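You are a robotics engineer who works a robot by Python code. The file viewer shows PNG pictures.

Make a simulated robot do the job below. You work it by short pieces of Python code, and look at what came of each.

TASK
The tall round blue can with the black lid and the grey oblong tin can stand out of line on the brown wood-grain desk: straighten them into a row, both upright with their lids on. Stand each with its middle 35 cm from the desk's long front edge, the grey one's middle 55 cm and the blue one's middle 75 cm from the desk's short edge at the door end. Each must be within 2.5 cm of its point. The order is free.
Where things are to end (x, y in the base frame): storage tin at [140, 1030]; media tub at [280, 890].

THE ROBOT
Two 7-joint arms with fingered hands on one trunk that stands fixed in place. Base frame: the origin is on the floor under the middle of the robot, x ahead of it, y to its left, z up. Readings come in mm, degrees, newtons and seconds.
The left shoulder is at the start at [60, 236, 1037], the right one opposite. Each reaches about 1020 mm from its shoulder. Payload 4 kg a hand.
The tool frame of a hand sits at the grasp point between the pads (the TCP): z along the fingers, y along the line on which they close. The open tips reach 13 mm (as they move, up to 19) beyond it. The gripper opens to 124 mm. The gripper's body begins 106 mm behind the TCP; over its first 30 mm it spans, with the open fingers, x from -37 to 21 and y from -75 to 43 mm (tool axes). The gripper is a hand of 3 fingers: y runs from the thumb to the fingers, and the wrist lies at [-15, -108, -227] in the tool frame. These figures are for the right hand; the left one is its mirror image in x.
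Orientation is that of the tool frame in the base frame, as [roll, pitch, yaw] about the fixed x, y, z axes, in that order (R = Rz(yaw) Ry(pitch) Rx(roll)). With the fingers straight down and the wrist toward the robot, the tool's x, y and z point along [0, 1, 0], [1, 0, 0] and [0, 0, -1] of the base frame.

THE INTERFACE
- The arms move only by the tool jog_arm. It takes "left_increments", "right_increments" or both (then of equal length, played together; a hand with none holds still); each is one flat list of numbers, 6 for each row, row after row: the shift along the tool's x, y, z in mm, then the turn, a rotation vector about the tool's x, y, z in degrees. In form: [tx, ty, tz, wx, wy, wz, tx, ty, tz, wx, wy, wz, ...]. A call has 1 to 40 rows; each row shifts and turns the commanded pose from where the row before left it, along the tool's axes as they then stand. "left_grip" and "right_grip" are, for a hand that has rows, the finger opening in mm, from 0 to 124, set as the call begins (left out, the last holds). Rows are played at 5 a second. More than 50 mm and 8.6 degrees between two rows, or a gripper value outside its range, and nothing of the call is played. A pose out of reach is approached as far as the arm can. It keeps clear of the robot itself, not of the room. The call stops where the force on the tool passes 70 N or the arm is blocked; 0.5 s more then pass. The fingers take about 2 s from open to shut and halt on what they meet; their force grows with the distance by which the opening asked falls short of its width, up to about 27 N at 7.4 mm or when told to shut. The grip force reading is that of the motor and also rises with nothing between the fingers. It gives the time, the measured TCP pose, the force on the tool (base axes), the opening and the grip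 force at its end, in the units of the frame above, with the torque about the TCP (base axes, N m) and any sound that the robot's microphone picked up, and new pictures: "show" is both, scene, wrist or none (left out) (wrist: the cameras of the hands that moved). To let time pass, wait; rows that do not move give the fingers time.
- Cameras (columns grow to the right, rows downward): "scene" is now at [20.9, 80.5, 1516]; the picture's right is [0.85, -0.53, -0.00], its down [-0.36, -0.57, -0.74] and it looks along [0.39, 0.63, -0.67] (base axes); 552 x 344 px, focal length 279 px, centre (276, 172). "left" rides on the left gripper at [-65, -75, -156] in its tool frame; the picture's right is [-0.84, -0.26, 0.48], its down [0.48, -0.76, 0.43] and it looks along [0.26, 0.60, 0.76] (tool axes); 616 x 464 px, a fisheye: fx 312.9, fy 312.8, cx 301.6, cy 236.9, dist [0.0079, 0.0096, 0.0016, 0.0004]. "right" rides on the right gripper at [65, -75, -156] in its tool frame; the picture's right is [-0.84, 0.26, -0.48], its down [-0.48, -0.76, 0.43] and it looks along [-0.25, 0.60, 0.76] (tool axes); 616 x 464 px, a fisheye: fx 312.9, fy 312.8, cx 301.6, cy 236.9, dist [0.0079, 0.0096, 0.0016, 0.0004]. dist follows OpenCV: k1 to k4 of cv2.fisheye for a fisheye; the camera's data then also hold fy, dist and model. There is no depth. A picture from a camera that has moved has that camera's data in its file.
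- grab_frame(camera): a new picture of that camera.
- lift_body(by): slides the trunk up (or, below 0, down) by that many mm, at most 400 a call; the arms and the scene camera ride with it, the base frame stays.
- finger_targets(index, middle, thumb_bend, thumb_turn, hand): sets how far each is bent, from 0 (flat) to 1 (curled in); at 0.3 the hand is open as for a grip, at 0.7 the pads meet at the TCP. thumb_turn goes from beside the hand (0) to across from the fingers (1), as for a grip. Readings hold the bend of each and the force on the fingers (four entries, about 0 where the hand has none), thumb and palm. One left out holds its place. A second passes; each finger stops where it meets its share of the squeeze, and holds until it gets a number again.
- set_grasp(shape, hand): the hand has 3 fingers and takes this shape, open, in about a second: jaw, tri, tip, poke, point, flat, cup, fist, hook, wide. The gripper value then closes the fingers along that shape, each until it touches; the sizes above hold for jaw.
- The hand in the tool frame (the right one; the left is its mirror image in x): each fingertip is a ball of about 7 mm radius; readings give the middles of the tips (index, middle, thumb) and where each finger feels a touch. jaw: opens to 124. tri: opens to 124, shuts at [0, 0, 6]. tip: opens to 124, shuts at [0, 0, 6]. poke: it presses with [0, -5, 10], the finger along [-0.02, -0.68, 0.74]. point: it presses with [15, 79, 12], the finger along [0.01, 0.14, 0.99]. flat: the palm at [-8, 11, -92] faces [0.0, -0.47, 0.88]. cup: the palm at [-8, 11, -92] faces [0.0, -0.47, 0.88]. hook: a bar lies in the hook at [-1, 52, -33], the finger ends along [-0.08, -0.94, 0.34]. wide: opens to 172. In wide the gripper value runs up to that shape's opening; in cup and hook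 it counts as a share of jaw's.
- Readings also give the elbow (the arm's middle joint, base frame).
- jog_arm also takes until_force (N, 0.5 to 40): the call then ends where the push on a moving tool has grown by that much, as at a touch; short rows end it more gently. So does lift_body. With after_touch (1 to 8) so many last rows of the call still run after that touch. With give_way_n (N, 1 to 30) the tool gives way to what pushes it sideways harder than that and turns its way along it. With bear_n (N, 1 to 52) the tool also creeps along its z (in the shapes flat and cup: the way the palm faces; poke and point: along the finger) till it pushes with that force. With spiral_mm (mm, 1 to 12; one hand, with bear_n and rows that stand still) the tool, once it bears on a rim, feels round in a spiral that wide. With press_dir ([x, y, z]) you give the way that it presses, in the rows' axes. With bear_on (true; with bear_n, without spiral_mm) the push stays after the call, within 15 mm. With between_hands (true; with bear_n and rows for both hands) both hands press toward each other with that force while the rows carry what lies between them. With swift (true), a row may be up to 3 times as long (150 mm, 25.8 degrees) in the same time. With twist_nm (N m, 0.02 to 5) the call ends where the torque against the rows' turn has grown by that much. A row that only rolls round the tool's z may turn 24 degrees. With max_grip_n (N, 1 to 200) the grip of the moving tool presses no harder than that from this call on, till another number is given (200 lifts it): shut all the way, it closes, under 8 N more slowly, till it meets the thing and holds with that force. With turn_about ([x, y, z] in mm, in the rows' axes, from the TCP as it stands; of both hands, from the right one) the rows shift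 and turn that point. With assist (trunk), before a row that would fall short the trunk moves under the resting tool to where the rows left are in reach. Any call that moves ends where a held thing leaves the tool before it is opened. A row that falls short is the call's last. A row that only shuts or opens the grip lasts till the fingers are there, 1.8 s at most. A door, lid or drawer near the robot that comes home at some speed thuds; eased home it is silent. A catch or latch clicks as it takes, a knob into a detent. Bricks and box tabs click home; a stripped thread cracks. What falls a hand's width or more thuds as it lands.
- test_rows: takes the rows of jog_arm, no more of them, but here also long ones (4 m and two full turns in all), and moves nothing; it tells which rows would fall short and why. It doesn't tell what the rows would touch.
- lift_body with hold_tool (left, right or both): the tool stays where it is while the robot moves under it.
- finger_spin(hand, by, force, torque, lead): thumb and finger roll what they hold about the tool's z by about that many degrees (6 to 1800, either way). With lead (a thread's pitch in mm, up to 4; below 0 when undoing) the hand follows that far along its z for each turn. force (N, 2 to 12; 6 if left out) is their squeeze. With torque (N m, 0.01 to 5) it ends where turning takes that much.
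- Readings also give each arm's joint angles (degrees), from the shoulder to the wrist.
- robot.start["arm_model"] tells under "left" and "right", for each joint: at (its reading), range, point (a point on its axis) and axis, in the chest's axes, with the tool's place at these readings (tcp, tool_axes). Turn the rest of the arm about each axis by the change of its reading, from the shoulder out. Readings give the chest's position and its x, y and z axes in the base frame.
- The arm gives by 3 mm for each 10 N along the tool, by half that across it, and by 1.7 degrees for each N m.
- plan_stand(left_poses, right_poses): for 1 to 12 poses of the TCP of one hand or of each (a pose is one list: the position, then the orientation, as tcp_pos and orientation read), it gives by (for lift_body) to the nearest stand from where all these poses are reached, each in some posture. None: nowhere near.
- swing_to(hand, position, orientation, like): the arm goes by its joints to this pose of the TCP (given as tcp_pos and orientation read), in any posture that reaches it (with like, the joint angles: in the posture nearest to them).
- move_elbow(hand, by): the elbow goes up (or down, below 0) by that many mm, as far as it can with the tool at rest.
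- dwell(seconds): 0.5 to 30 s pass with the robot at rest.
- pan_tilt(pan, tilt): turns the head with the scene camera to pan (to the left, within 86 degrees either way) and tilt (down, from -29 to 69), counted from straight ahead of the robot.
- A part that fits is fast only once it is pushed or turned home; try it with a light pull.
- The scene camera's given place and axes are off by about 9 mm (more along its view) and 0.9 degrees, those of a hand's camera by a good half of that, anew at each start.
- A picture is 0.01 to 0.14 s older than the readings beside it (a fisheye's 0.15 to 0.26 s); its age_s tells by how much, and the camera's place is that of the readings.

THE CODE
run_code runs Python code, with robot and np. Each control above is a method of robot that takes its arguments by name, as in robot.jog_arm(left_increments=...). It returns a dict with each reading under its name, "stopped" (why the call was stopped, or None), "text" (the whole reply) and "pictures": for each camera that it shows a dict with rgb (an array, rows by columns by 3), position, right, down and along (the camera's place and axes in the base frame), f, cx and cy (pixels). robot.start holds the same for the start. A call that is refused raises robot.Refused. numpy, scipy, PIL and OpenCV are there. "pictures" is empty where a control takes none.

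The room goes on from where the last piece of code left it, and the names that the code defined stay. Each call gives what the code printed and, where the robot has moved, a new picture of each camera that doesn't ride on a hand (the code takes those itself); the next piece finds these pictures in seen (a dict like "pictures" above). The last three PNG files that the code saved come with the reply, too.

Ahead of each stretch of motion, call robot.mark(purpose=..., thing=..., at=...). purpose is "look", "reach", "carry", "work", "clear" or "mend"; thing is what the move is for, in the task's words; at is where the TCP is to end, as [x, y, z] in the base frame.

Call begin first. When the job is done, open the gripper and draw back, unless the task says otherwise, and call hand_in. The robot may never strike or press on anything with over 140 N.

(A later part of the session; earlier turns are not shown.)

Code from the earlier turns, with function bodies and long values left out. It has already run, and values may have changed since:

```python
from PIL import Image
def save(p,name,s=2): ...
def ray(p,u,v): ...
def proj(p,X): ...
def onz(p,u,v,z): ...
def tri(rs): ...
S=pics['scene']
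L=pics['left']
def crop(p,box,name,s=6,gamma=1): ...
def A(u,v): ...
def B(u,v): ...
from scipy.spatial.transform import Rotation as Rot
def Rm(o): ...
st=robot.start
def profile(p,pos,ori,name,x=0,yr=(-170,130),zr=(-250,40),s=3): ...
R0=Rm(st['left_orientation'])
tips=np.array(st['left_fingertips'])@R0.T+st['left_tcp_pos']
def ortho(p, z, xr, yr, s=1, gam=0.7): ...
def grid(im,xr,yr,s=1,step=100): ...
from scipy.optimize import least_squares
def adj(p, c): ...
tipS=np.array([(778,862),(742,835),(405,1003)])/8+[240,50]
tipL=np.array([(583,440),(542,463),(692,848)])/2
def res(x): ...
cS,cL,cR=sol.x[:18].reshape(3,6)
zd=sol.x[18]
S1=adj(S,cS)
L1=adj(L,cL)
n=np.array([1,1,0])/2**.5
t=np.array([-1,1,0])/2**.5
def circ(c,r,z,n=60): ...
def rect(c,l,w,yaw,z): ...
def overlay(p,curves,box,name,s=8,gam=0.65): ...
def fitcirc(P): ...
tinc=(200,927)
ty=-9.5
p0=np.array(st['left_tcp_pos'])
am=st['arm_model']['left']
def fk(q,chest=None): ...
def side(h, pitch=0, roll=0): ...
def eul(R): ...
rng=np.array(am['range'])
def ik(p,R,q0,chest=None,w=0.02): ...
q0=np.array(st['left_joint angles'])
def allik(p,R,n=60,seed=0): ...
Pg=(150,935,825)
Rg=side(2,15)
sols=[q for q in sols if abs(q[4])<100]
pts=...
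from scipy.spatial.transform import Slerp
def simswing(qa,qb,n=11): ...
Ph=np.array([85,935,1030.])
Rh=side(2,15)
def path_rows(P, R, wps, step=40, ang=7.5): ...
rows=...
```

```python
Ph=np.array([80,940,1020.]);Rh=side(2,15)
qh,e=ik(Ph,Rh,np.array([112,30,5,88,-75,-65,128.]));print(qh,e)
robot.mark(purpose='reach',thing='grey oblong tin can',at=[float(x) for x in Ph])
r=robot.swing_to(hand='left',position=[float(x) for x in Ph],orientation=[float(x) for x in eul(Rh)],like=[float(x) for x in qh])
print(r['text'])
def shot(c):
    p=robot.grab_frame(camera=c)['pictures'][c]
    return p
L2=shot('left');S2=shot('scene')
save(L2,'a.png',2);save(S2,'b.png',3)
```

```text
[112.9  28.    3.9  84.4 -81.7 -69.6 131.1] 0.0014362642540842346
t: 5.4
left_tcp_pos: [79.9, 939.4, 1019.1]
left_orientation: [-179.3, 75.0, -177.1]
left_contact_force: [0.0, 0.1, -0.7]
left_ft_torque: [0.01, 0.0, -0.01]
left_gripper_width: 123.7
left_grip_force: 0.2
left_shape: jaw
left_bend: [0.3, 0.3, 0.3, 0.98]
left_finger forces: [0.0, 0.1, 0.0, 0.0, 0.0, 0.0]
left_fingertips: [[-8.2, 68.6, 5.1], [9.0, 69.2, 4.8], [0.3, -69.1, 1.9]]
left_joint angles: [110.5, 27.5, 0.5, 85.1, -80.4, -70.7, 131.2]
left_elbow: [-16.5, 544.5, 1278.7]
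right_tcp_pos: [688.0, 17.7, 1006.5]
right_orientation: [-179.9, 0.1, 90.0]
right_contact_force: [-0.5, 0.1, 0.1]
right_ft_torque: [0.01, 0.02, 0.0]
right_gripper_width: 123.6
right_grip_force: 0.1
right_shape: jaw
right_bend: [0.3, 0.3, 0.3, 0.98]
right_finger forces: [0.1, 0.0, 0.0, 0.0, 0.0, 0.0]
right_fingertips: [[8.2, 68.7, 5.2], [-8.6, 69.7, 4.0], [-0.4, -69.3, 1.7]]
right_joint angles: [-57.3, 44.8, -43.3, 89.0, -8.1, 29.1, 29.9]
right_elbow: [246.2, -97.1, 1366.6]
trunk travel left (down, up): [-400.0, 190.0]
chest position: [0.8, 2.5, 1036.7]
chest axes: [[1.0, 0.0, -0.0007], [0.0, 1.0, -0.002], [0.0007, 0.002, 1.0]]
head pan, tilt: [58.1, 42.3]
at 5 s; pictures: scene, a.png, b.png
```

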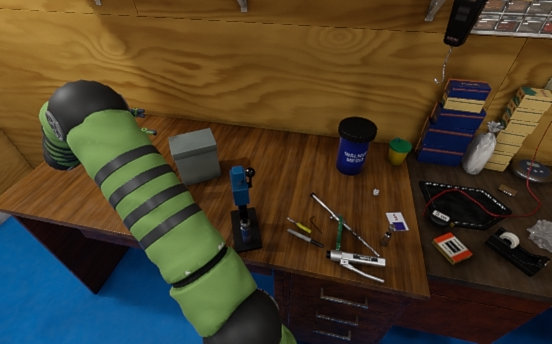

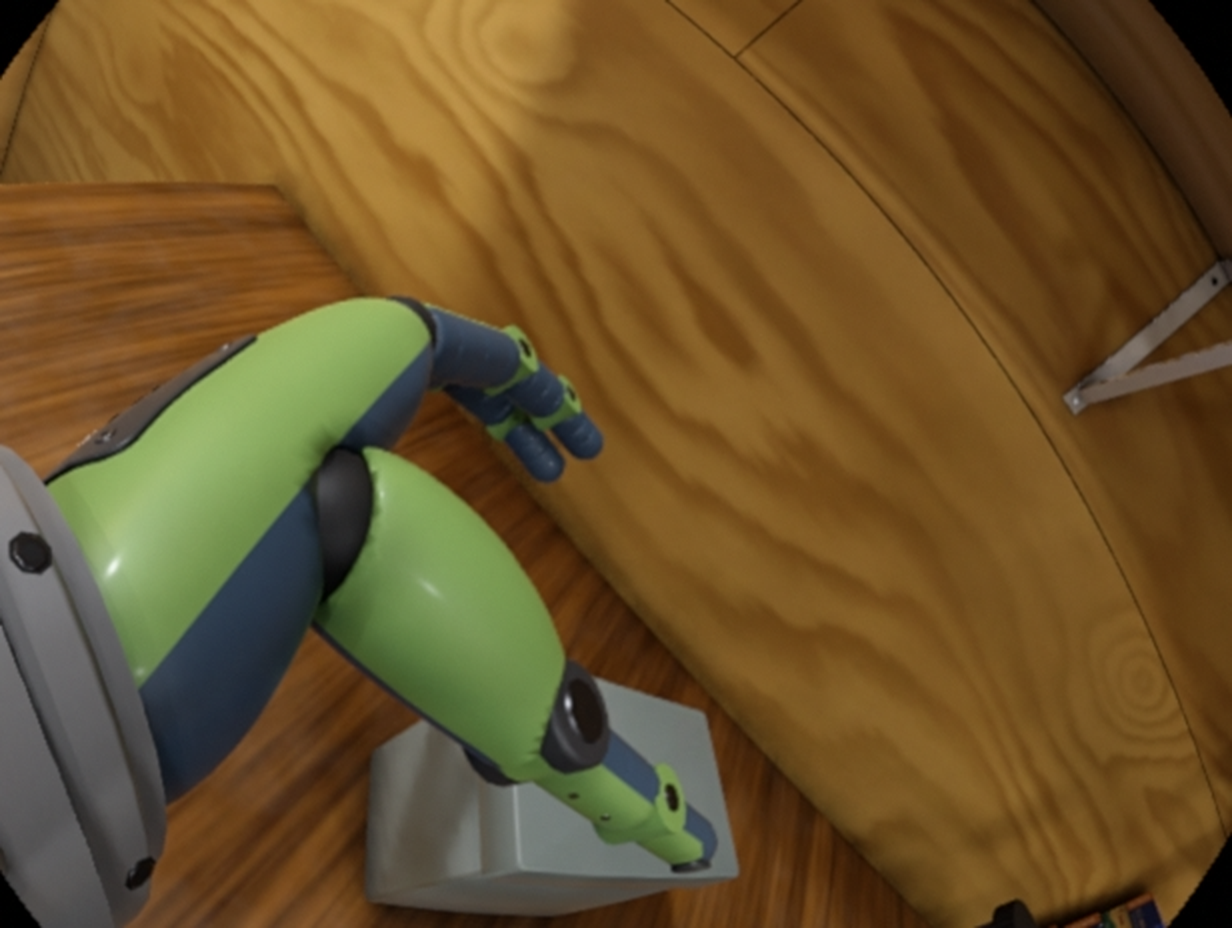

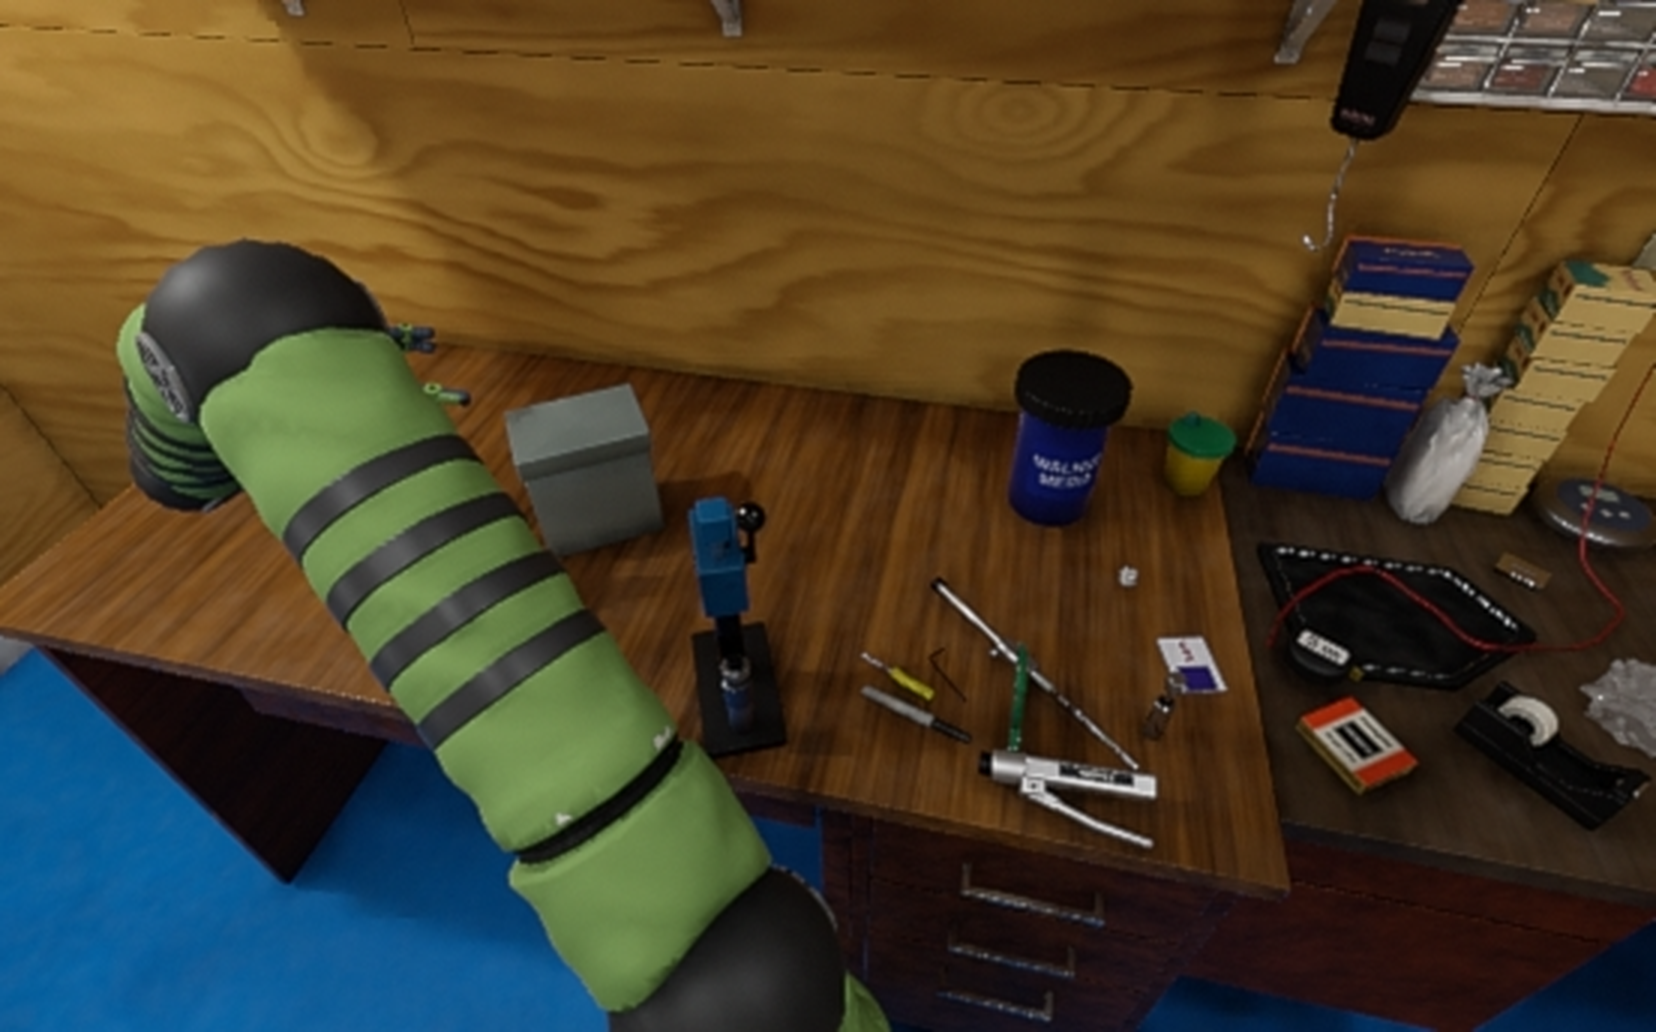

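```python
L2a=adj(L2,cL);S2a=adj(S2,cS)
cur=[rect(tinc,140,100,ty,zd),rect(tinc,152,111,ty,zd+154),rect(tinc,152,111,ty,zd+129)]
overlay(L2a,cur,(160,320,400,464),'a.png',6,0.8)
xr=(-600,500);yr=(500,1700)
Image.fromarray(np.hstack([grid(ortho(p,zd,xr,yr,.7),xr,yr,.7) for p in (S1,S2a)])).save('b.png')
Image.fromarray(grid(ortho(L2a,zd,xr,yr,.7),xr,yr,.7)).save('c.png')
for q in [(275,186),(100,184),(10,184),(560,527),(700,683)]:
    X=onz(L2a,q[0]/2,q[1]/2,zd);print(X,X@n,X@t)
for q in [(5,583),(100,508),(5,628),(370,701)]:
    X=onz(S2a,q[0]/3,q[1]/3,zd);print('S',X,X@n,X@t)
print(tri([ray(L2a,737/2,60/2),ray(S2a,413/3,48/3)]))
```

```text
[ -23.7 1645.7  752.3] 1146.9063527638887 1180.4701437921835
[-200.8 1463.7  752.3] 893.011093529053 1177.0130902818717
[-273.7 1397.5  752.3] 794.6821707644007 1181.7153573891876
[ 376.6 1248.4  752.3] 1149.0380293243454 616.4549991159565
[ 548.2 1077.   752.3] 1149.1659975458367 373.8801980077023
S [-454.6 1205.7  752.3] 531.1290867879486 1174.0053867306574
S [-357.1 1303.8  752.3] 669.4279129692095 1174.425855658839
S [-449.5 1119.1  752.3] 473.47845620976403 1109.1302797135916
S [-113.2  785.4  752.3] 475.3215209761402 635.4140406430216
(array([ 215.4, 1394.2, 1208.6]), [np.float64(0.7122397180513187), np.float64(0.7122397180511133)])
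at 5 s; pictures: a.png, b.png, c.png
```

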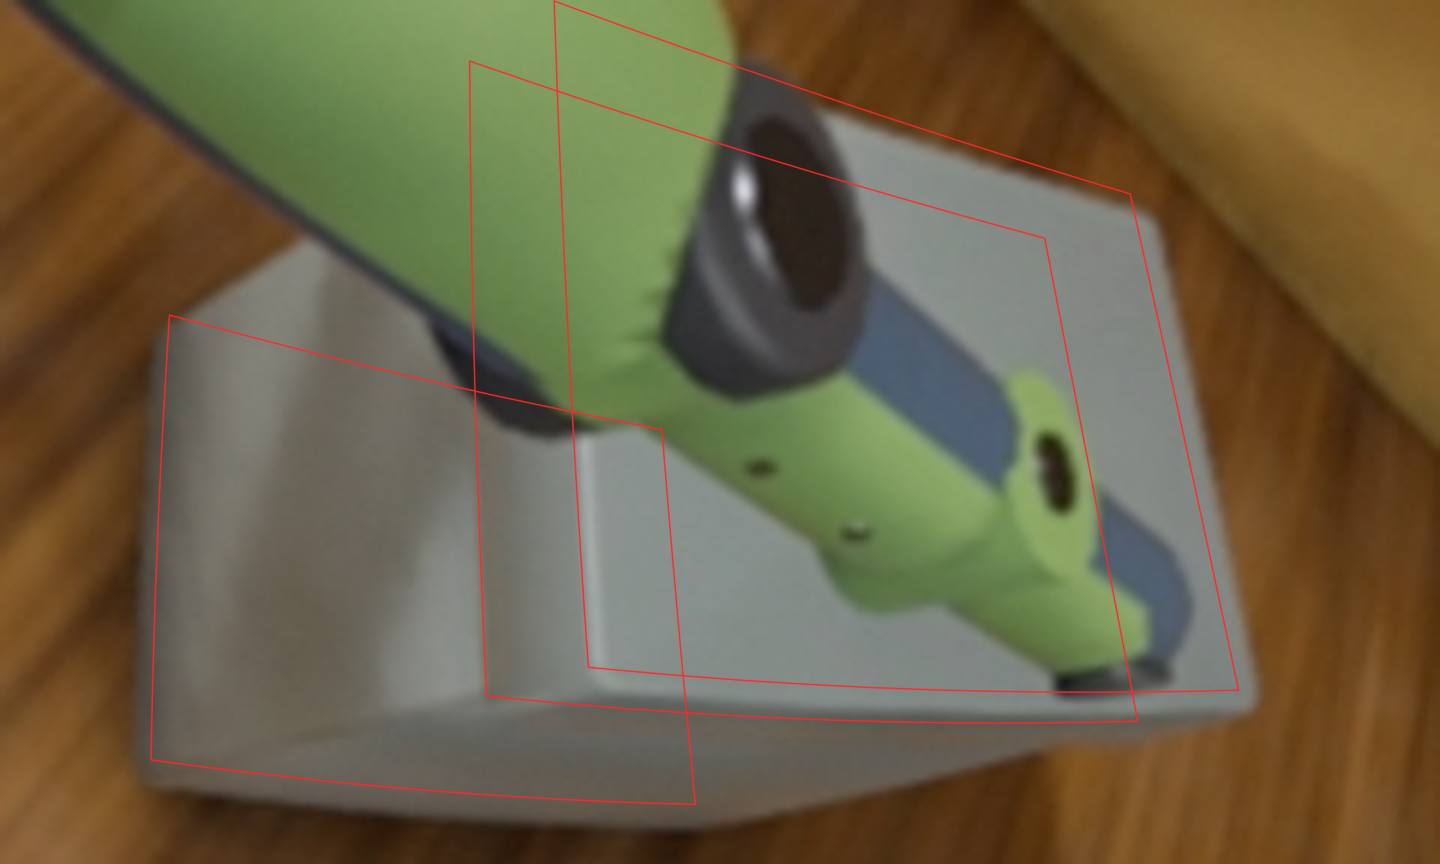

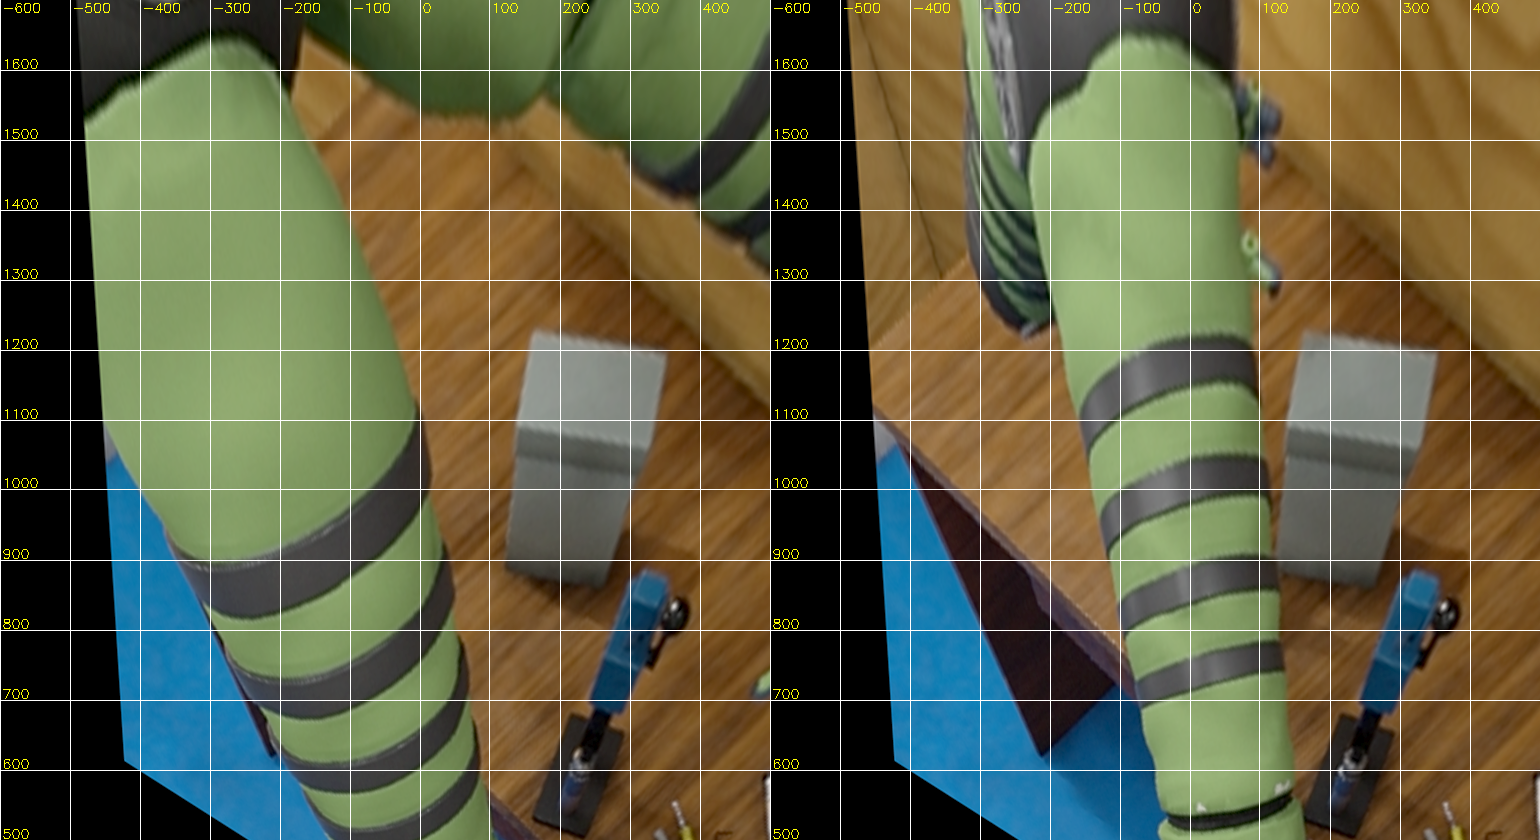

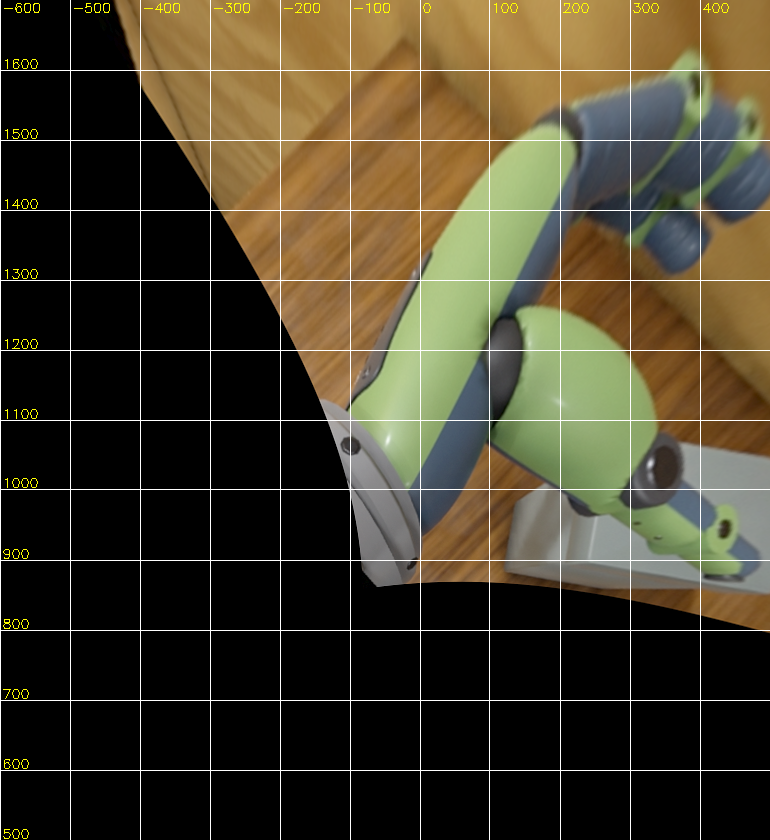

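```python
def corner(c,l,w,yaw,z,a,b):
    u=np.array([np.cos(np.radians(yaw)),np.sin(np.radians(yaw))]);v=np.array([-u[1],u[0]])
    return np.r_[np.array(c[:2])+a*l/2*u+b*w/2*v,z]
oL=[((-1,-1,1),(595,693)),((1,-1,1),(1259,708)),((1,1,1),(1158,213)),((-1,-1,0),(138,780)),((-1,1,0),(155,333)),((1,-1,0),(700,832))]
oS=[((-1,1,1),(143,220)),((1,1,1),(478,143)),((1,-1,1),(532,275)),((-1,-1,1),(183,362)),((-1,-1,0),(272,605)),((1,-1,0),(566,530))]
def rt(x):
    cx,cy,yaw,l,w,ov,h,z0=x[:8];r=[]
    Lq=adj(L2,cL+x[8:14]);Sq=adj(S,cS+x[14:20])
    for p,o,f in((Lq,oL,lambda q:(160+q[0]/6,320+q[1]/6)),(Sq,oS,lambda q:A(*q))):
        for (a,b,top),q in o:
            X=corner((cx,cy),l+2*ov*top,w+2*ov*top,yaw,z0+h*top,a,b);r+=list((proj(p,X)[0]-f(q))/.7)
    r+=[(z0-zd)/4]+list(x[8:14]/[2,2,2,.25,.25,.25])+list(x[14:20]/[3,3,4,.25,.25,.25])
    return np.array(r)
s=least_squares(rt,np.r_[200,927,-9.5,140,100,5,154,zd,np.zeros(12)]);print(s.x[:8],s.x[8:],np.abs(s.fun).max())
tx,tyy,tyaw,tl,tw,tov,th,tz=s.x[:8]
def cur_pose(r): return np.array(r['left_tcp_pos']),Rm(r['left_orientation'])
def u2(a): return np.array([np.cos(np.radians(a)),np.sin(np.radians(a)),0])
```

```text
[195.7 921.   -9.9 142.5  98.9   4.8 156.9 754.5] [-0.3  0.6  0.8 -0.  -0.1  0.  -0.8 -0.1 -2.2 -0.  -0.1 -0. ] 1.3205355507864576
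at 5 s; pictures: none, as the robot has not moved
```

```python
ut=u2(tyaw);vt=u2(tyaw+90);tc=np.array([tx,tyy,0])
Pg=tc+(-tl/2+22)*ut-5*vt+[0,0,822];Rg=side(tyaw+10,15)
Ppre=Pg-60*ut+[0,0,8]
def carry_pose(s,lift=0,goal=np.array([140,1030,0.]),gy=45):
    Rz=Rot.from_euler('z',(gy-tyaw)*s,degrees=True).as_matrix()
    return tc+(goal-tc)*s+Rz@(Pg-tc)+[0,0,lift],Rz@Rg
P,R=cur_pose(r)
wps=[(Pg-70*ut+[0,0,70],Rg),(Ppre,Rg)]
rows=path_rows(P,R,wps,30)
print(robot.test_rows(left_increments=path_rows(P,R,wps+[(Pg,Rg)]+[carry_pose(s_) for s_ in (.25,.5,.75,1)],40))['text'])
robot.mark(purpose='reach',thing='grey oblong tin can',at=[float(x) for x in Pg])
r=robot.jog_arm(left_increments=rows)
def brief(r):
    for k in ['t','stopped','left_tcp_pos','left_orientation','left_contact_force','left_ft_torque','left_gripper_width','left_grip_force','left_finger forces','left_fingertips','left_joint angles','left_elbow']: print(k,r.get(k))
    print([l for l in r['text'].split('\n') if not l.startswith(('left_','right_','chest','t:','head','trunk'))])
brief(r)
L3=shot('left');L3a=adj(L3,cL)
def tin_curves(c,yaw,z0=None):
    z0=tz if z0 is None else z0
    cs=[rect(c,tl,tw,yaw,z0),rect(c,tl+2*tov,tw+2*tov,yaw,z0+th),rect(c,tl+2*tov,tw+2*tov,yaw,z0+th-24)]
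    for a in(-1,1):
        for b in (-1,1): cs.append(np.linspace(corner(c,tl,tw,yaw,z0,a,b),corner(c,tl,tw,yaw,z0+th-24,a,b),10))
    return cs
overlay(L3a,tin_curves(tc,tyaw),None,'a.png',2,0.8)
```

```text
every row is in reach
left fingertips at the last pose, as now bent (base frame): [[57.0, 1038.0, 829.0], [54.0, 1034.0, 813.0], [167.0, 954.0, 822.0]]
t 7.4
stopped None
left_tcp_pos [86.3, 934.4, 829.0]
left_orientation [-179.2, 75.1, -179.4]
left_contact_force [0.0, -0.1, 0.4]
left_ft_torque [0.03, 0.01, -0.01]
left_gripper_width 123.7
left_grip_force 0.0
left_finger forces [0.0, 0.0, 0.0, 0.0, 0.0, 0.0]
left_fingertips [[-8.2, 68.6, 5.1], [9.0, 69.2, 4.8], [0.3, -69.1, 1.9]]
left_joint angles [109.1, 47.4, 2.0, 79.2, -77.2, -72.4, 116.3]
left_elbow [-41.4, 600.6, 1158.2]
["left joints allow a turn about the tool's z of: [80.0, -40.0]"]
at 7 s; pictures: scene, a.png
```

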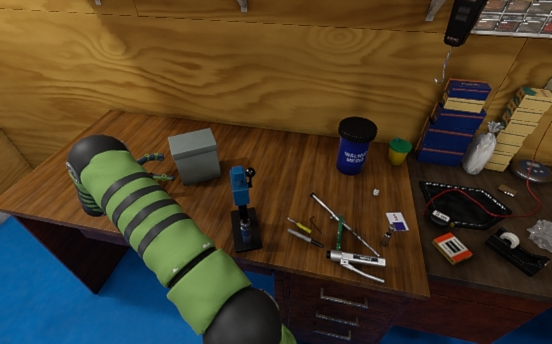

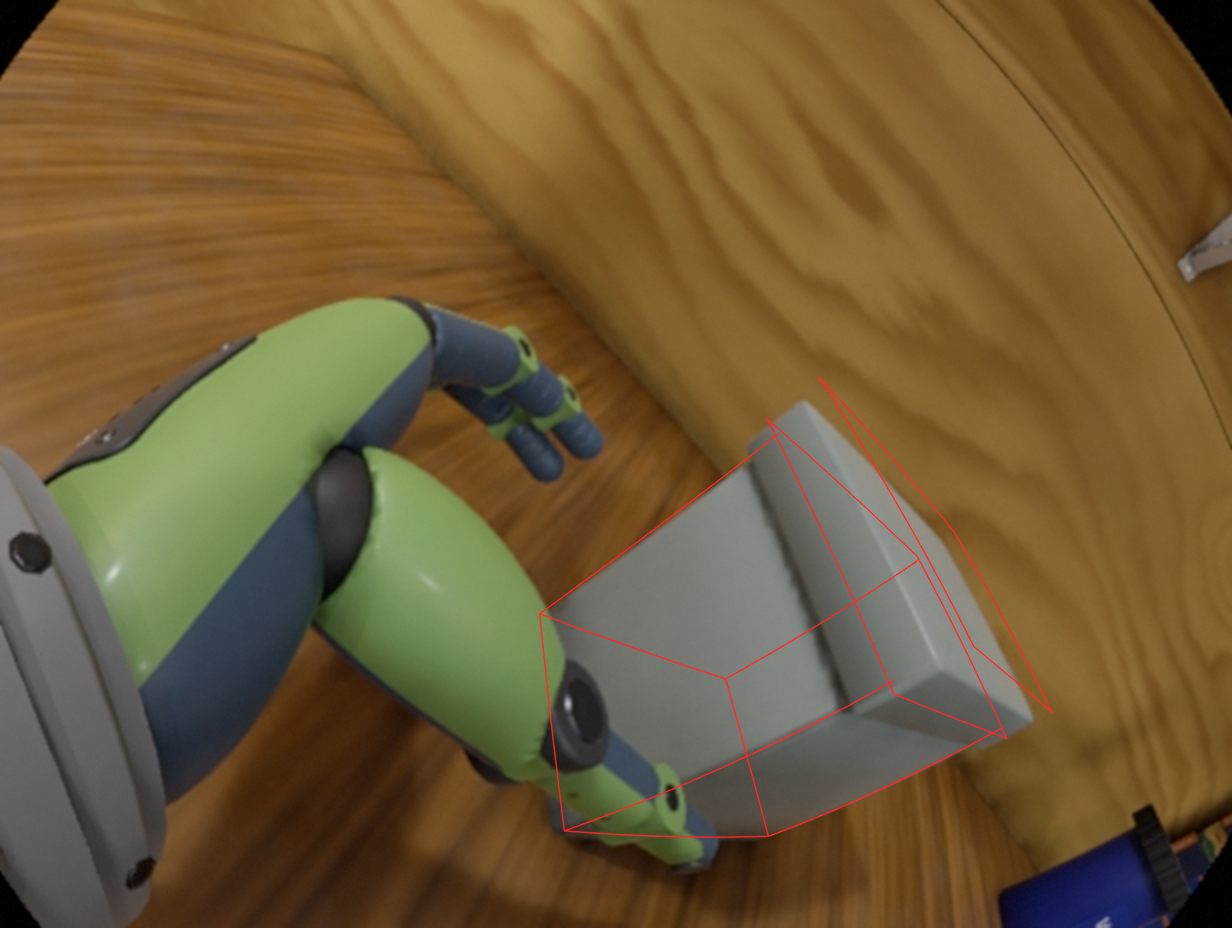

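```python
L3=shot('left');L3a=adj(L3,cL);print(L3['position'],L3['age_s'])
overlay(L3a,tin_curves(tc,tyaw),(260,170,540,440),'a.png',5,0.8)
S3=shot('scene');overlay(adj(S3,cS),tin_curves(tc,tyaw),(120,115,240,200),'b.png',10,0.7)
```

```text
[-47.8 858.9 932.5] 0.256
at 7 s; pictures: a.png, b.png
```

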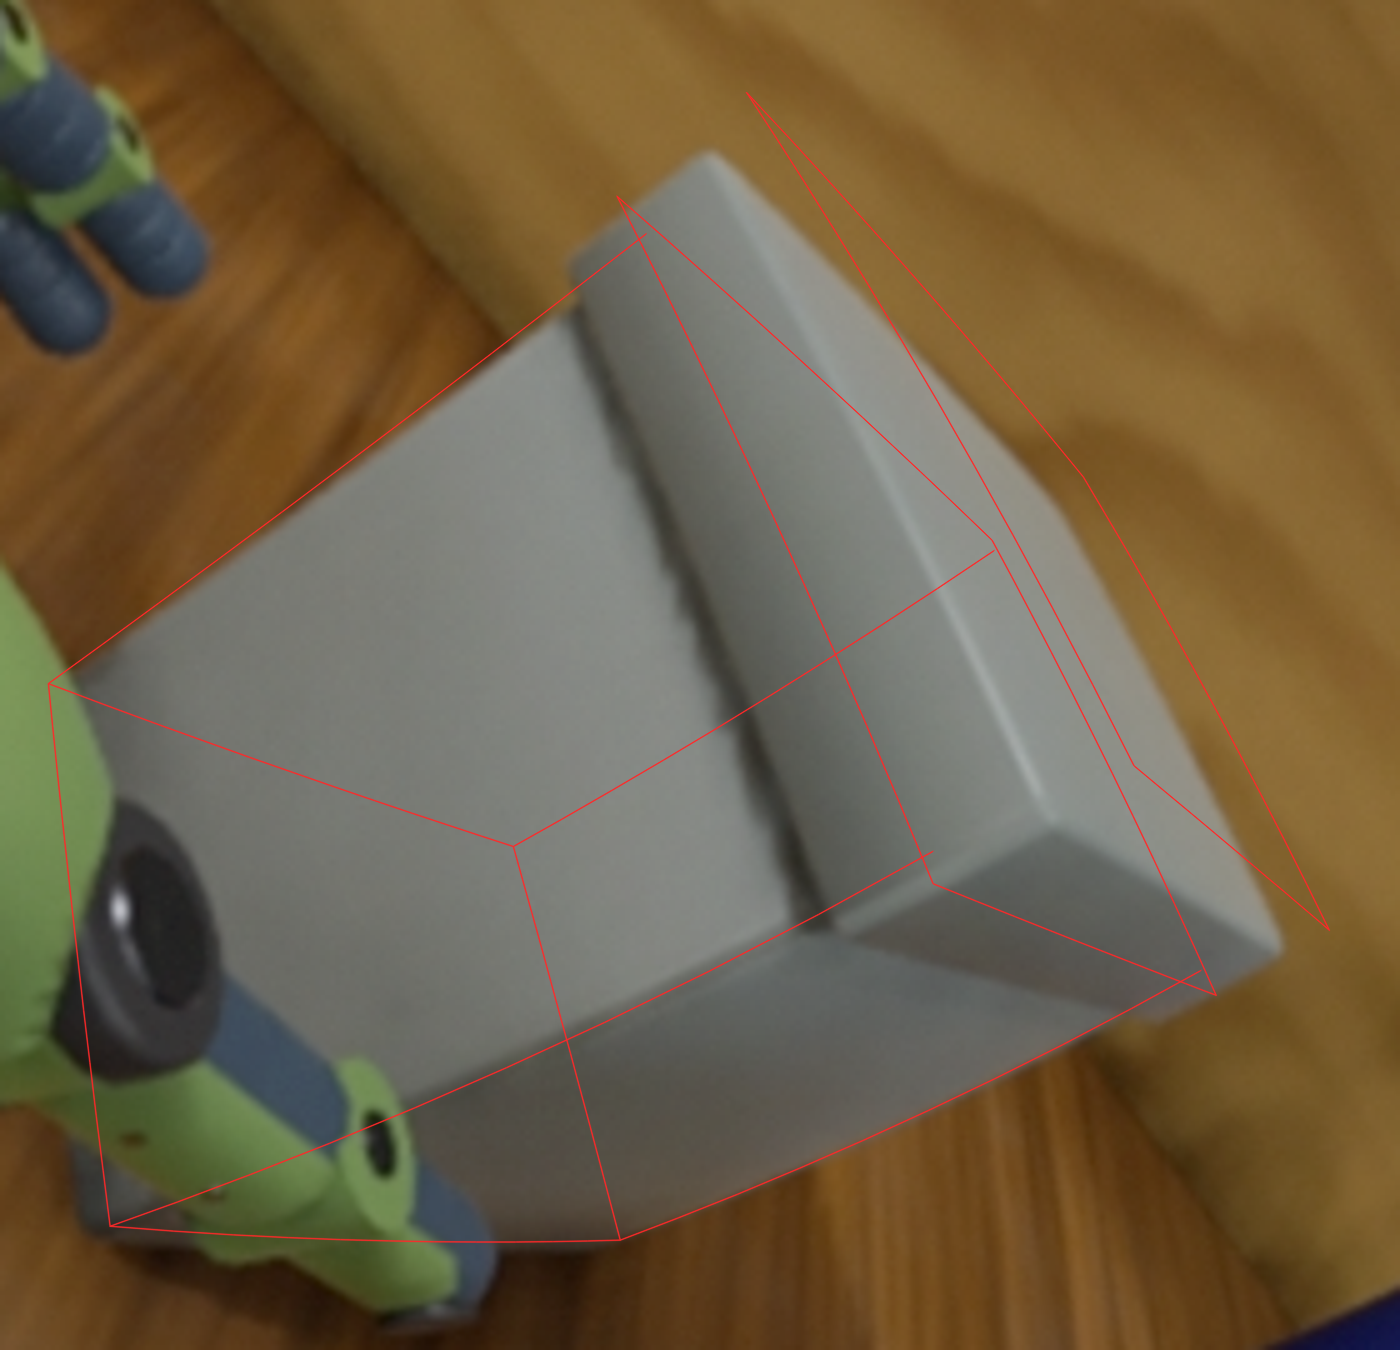

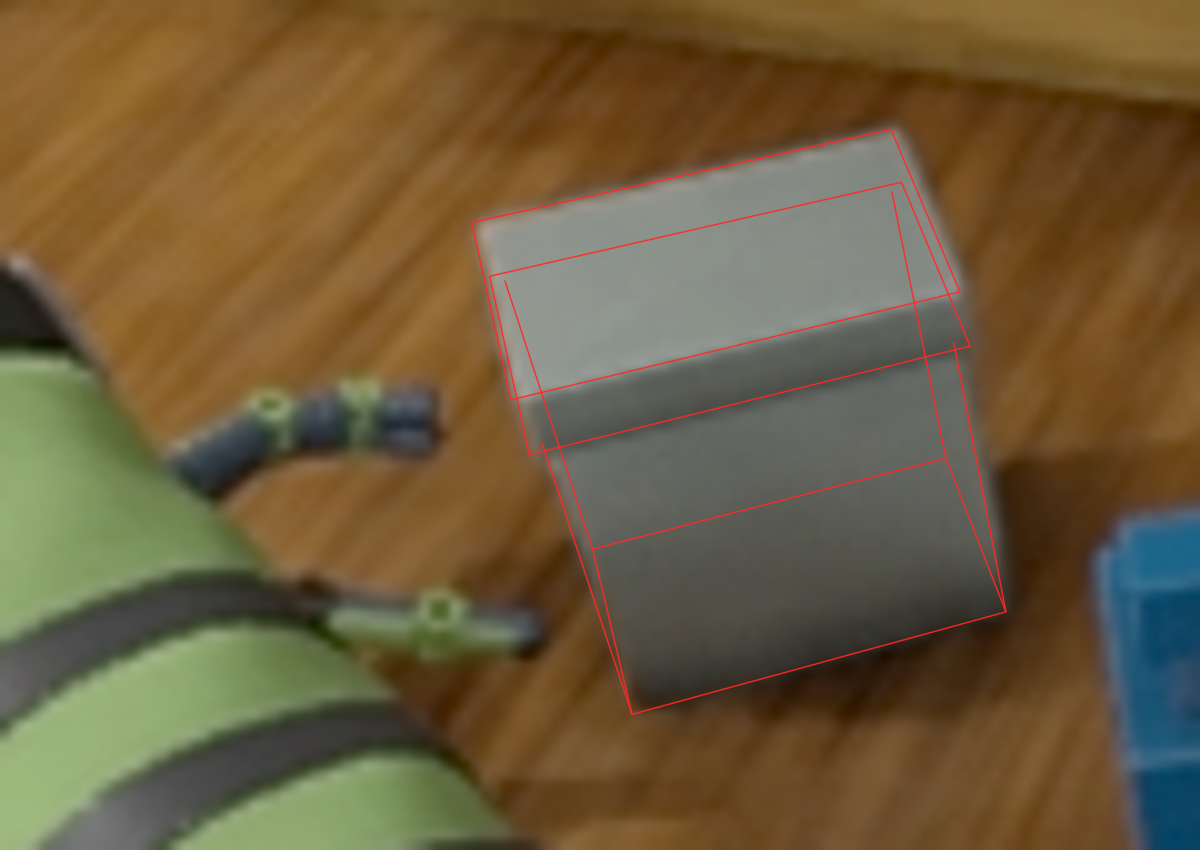

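```python
oL3=[((-1,1,1),(710,146)),((-1,-1,1),(1052,824)),((1,-1,1),(1286,948)),((1,1,1),(1055,500)),((-1,1,2),(565,268)),((-1,-1,2),(835,932)),((1,-1,2),(1160,1022)),((-1,-1,0),(85,1238)),((1,-1,0),(610,1248))]
def rt(x):
    cx,cy,yaw,l,w,ov,h,z0,sk=x[:9];r=[]
    Lq=adj(L2,cL+x[9:15]);Lq3=adj(L3,cL+x[9:15]);Sq=adj(S,cS+x[15:21])
    for p,o,f in((Lq,oL,lambda q:(160+q[0]/6,320+q[1]/6)),(Lq3,oL3,lambda q:(260+q[0]/5,170+q[1]/5)),(Sq,oS,lambda q:A(*q))):
        for (a,b,top),q in o:
            k=top>0
            X=corner((cx,cy),l+2*ov*k,w+2*ov*k,yaw,z0+h*k-sk*(top==2),a,b);r+=list((proj(p,X)[0]-f(q))/1.)
    r+=list((proj(Sq,tips)-tipS).ravel())+list(((proj(adj(L,cL+x[9:15]),tips)-tipL)/4).ravel())
    r+=[(z0-zd)/4]+list(x[9:15]/[2,2,2,.25,.25,.25])+list(x[15:21]/[3,3,4,.25,.25,.25])
    return np.array(r)
s=least_squares(rt,np.r_[200,927,-9.5,140,100,5,154,zd,24,np.zeros(12)]);print(s.x[:9],s.x[9:],np.abs(s.fun).max())
tx,tyy,tyaw,tl,tw,tov,th,tz,tsk=s.x[:9];cL2=cL+s.x[9:15];cS2=cS+s.x[15:21]
tc=np.array([tx,tyy,0])
overlay(adj(L3,cL2),tin_curves(tc,tyaw),(260,170,540,440),'a.png',4,0.8)
```

```text
[203.7 923.7  -9.5 149.5 102.9   3.4 159.2 742.9  28.3] [ 0.1 -2.4 -1.  -0.1 -0.3  0.  -0.6 -0.4  2.4 -0.1  0.2 -0.2] 2.3513673538541866
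at 7 s; pictures: a.png
```

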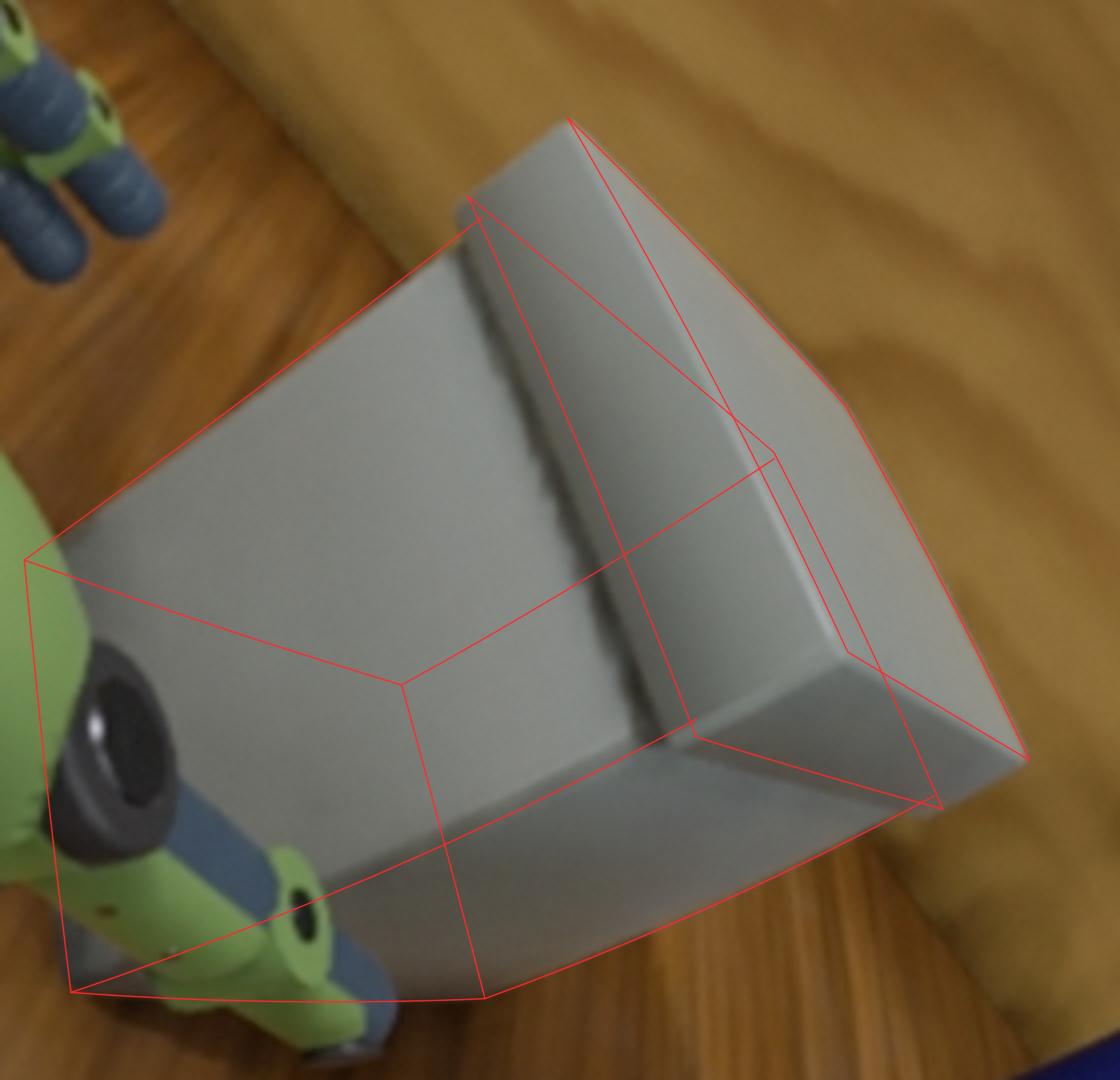

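```python
ut=u2(tyaw);vt=u2(tyaw+90)
Pg=tc+(-tl/2+22)*ut-5*vt+[0,0,818];Rg=side(tyaw+10,15)
P,R=cur_pose(r)
robot.mark(purpose='reach',thing='grey oblong tin can',at=[float(x) for x in Pg])
r=robot.jog_arm(left_increments=path_rows(P,R,[(Pg-25*ut+[0,0,3],Rg)],20)+path_rows(Pg-25*ut+[0,0,3],Rg,[(Pg,Rg)],9))
brief(r)
if np.linalg.norm(r['left_contact_force'])<4 and r['stopped'] is None:
    r=robot.jog_arm(left_increments=[0]*6,left_grip=85);brief(r)
L4=shot('left');overlay(adj(L4,cL2),tin_curves(tc,tyaw),None,'a.png',2,0.8)
S4=shot('scene');overlay(adj(S4,cS2),tin_curves(tc,tyaw),(120,115,240,200),'b.png',10,0.7)
```

```text
t 8.9
stopped None
left_tcp_pos [152.2, 928.5, 819.0]
left_orientation [177.8, 74.8, 178.4]
left_contact_force [-0.6, -0.5, -0.3]
left_ft_torque [0.01, -0.04, 0.0]
left_gripper_width 123.8
left_grip_force 0.0
left_finger forces [0.0, 0.1, 0.1, 0.0, 0.8, 0.1]
left_fingertips [[-8.2, 68.6, 5.1], [9.0, 69.2, 4.8], [0.3, -69.1, 1.9]]
left_joint angles [105.6, 45.9, 5.2, 84.8, -72.5, -67.5, 109.5]
left_elbow [-20.3, 602.6, 1167.7]
["left joints allow a turn about the tool's z of: [90.0, -40.0]"]
t 10.1
stopped None
left_tcp_pos [152.3, 928.5, 819.3]
left_orientation [178.3, 74.8, 178.9]
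left_contact_force [-1.3, 0.6, 0.4]
left_ft_torque [0.0, -0.04, -0.03]
left_gripper_width 99.9
left_grip_force 26.7
left_finger forces [20.9, 10.9, 0.0, 0.0, 33.0, 0.0]
left_fingertips [[-8.6, 56.4, 6.7], [9.3, 59.2, 4.3], [0.8, -56.2, 5.9]]
left_joint angles [105.5, 45.8, 5.1, 84.8, -72.5, -67.6, 109.5]
left_elbow [-20.3, 602.6, 1167.7]
["left joints allow a turn about the tool's z of: [90.0, -40.0]"]
at 10 s; pictures: scene, a.png, b.png
```

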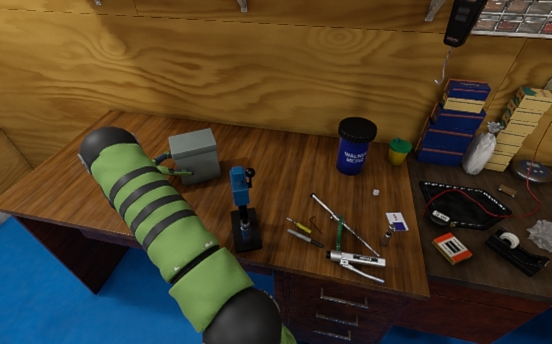

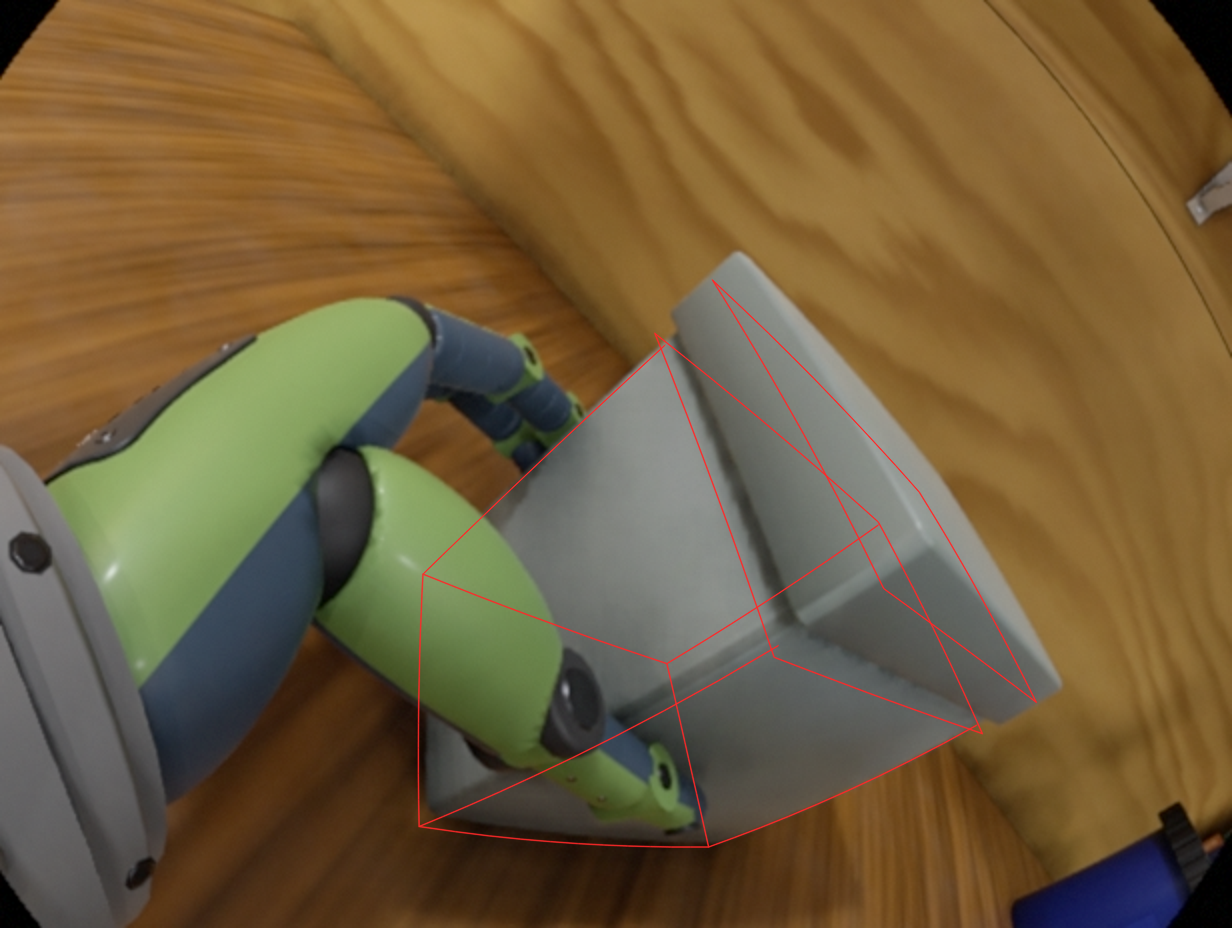

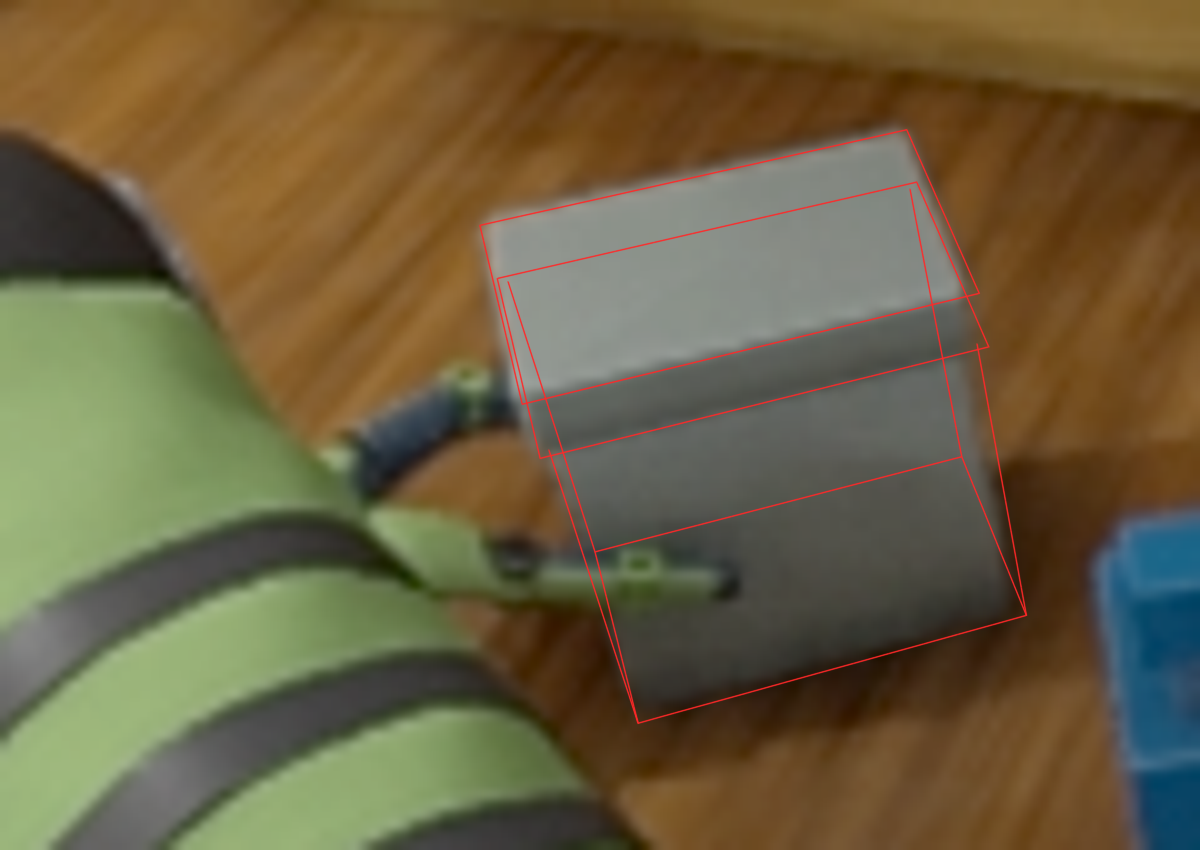

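```python
oL4=[((-1,1,1),(740,249)),((-1,-1,1),(929,541)),((1,-1,1),(1063,686)),((-1,1,2),(671,318)),((-1,-1,2),(803,623)),((1,-1,2),(1000,723)),((-1,-1,0),(430,812)),((1,-1,0),(700,843))]
oS4=[((-1,1,1),(478,215)),((1,1,1),(900,122)),((1,-1,1),(962,293)),((-1,-1,1),(525,402)),((-1,-1,0),(635,715)),((1,-1,0),(1010,615))]
def rt(x):
    l,w,ov,h,z0,sk=x[:6];r=[];cl=cL+x[12:18];cs=cS+x[18:24]
    for p,o,f,ps in((adj(L2,cl),oL,lambda q:(160+q[0]/6,320+q[1]/6),x[6:9]),(adj(S,cs),oS,lambda q:A(*q),x[6:9]),(adj(L4,cl),oL4,lambda q:(q[0]/2,q[1]/2),x[9:12]),(adj(S4,cs),oS4,lambda q:(120+q[0]/10,115+q[1]/10),x[9:12])):
        for (a,b,top),q in o:
            k=top>0
            X=corner(ps[:2],l+2*ov*k,w+2*ov*k,ps[2],z0+h*k-sk*(top==2),a,b);r+=list((proj(p,X)[0]-f(q))/1.)
    r+=list((proj(adj(S,cs),tips)-tipS).ravel())+list(((proj(adj(L,cl),tips)-tipL)/4).ravel())
    r+=[(z0-zd)/4]+list(x[12:18]/[2,2,2,.25,.25,.25])+list(x[18:24]/[3,3,4,.25,.25,.25])
    return np.array(r)
s=least_squares(rt,np.r_[140,100,5,154,zd,24,200,927,-9.5,200,927,-9.5,np.zeros(12)]);print(s.x[:6],s.x[6:12],s.x[12:],np.abs(s.fun).max())
tl,tw,tov,th,tz,tsk=s.x[:6];tc=np.r_[s.x[9:11],0];tyaw=s.x[11];cL2=cL+s.x[12:18];cS2=cS+s.x[18:24]
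overlay(adj(L4,cL2),tin_curves(tc,tyaw),None,'a.png',2,0.8)
Pg,Rg=cur_pose(r)
ss=np.linspace(0,1,9)[1:]
for s_ in ss:
    p_,R_=carry_pose(s_);print(p_,'wrist',p_+R_@[15,-108,-227])
print(robot.test_rows(left_increments=path_rows(Pg,Rg,[carry_pose(s_,10) for s_ in ss],40))['text'])
```

```text
[139.2  97.4   5.5 162.4 749.3  26.7] [196.1 921.4 -10.1 199.8 922.6 -10.7] [-0.2 -0.2  0.6 -0.1 -0.2  0.1 -0.1 -0.3 -1.3 -0.  -0.   0. ] 3.2757218994777304
[144.5 936.1 819.3] wrist [-62.5 799.6 863.5]
[137.3 943.7 819.3] wrist [-51.5 783.1 863.5]
[130.9 951.5 819.3] wrist [-37.1 769.1 863.5]
[125.2 959.3 819.3] wrist [-19.5 758.  863.5]
[120.1 967.5 819.3] wrist [  0.9 750.  863.5]
[115.6 975.9 819.3] wrist [ 23.7 745.7 863.5]
[111.7 984.8 819.3] wrist [ 48.4 745.1 863.5]
[108.4 994.1 819.3] wrist [ 74.6 748.5 863.5]
every row is in reach
left fingertips at the last pose, as now bent (base frame): [[65.0, 1033.0, 836.0], [60.0, 1030.0, 820.0], [158.0, 968.0, 827.0]]
at 10 s; pictures: scene, a.png
```

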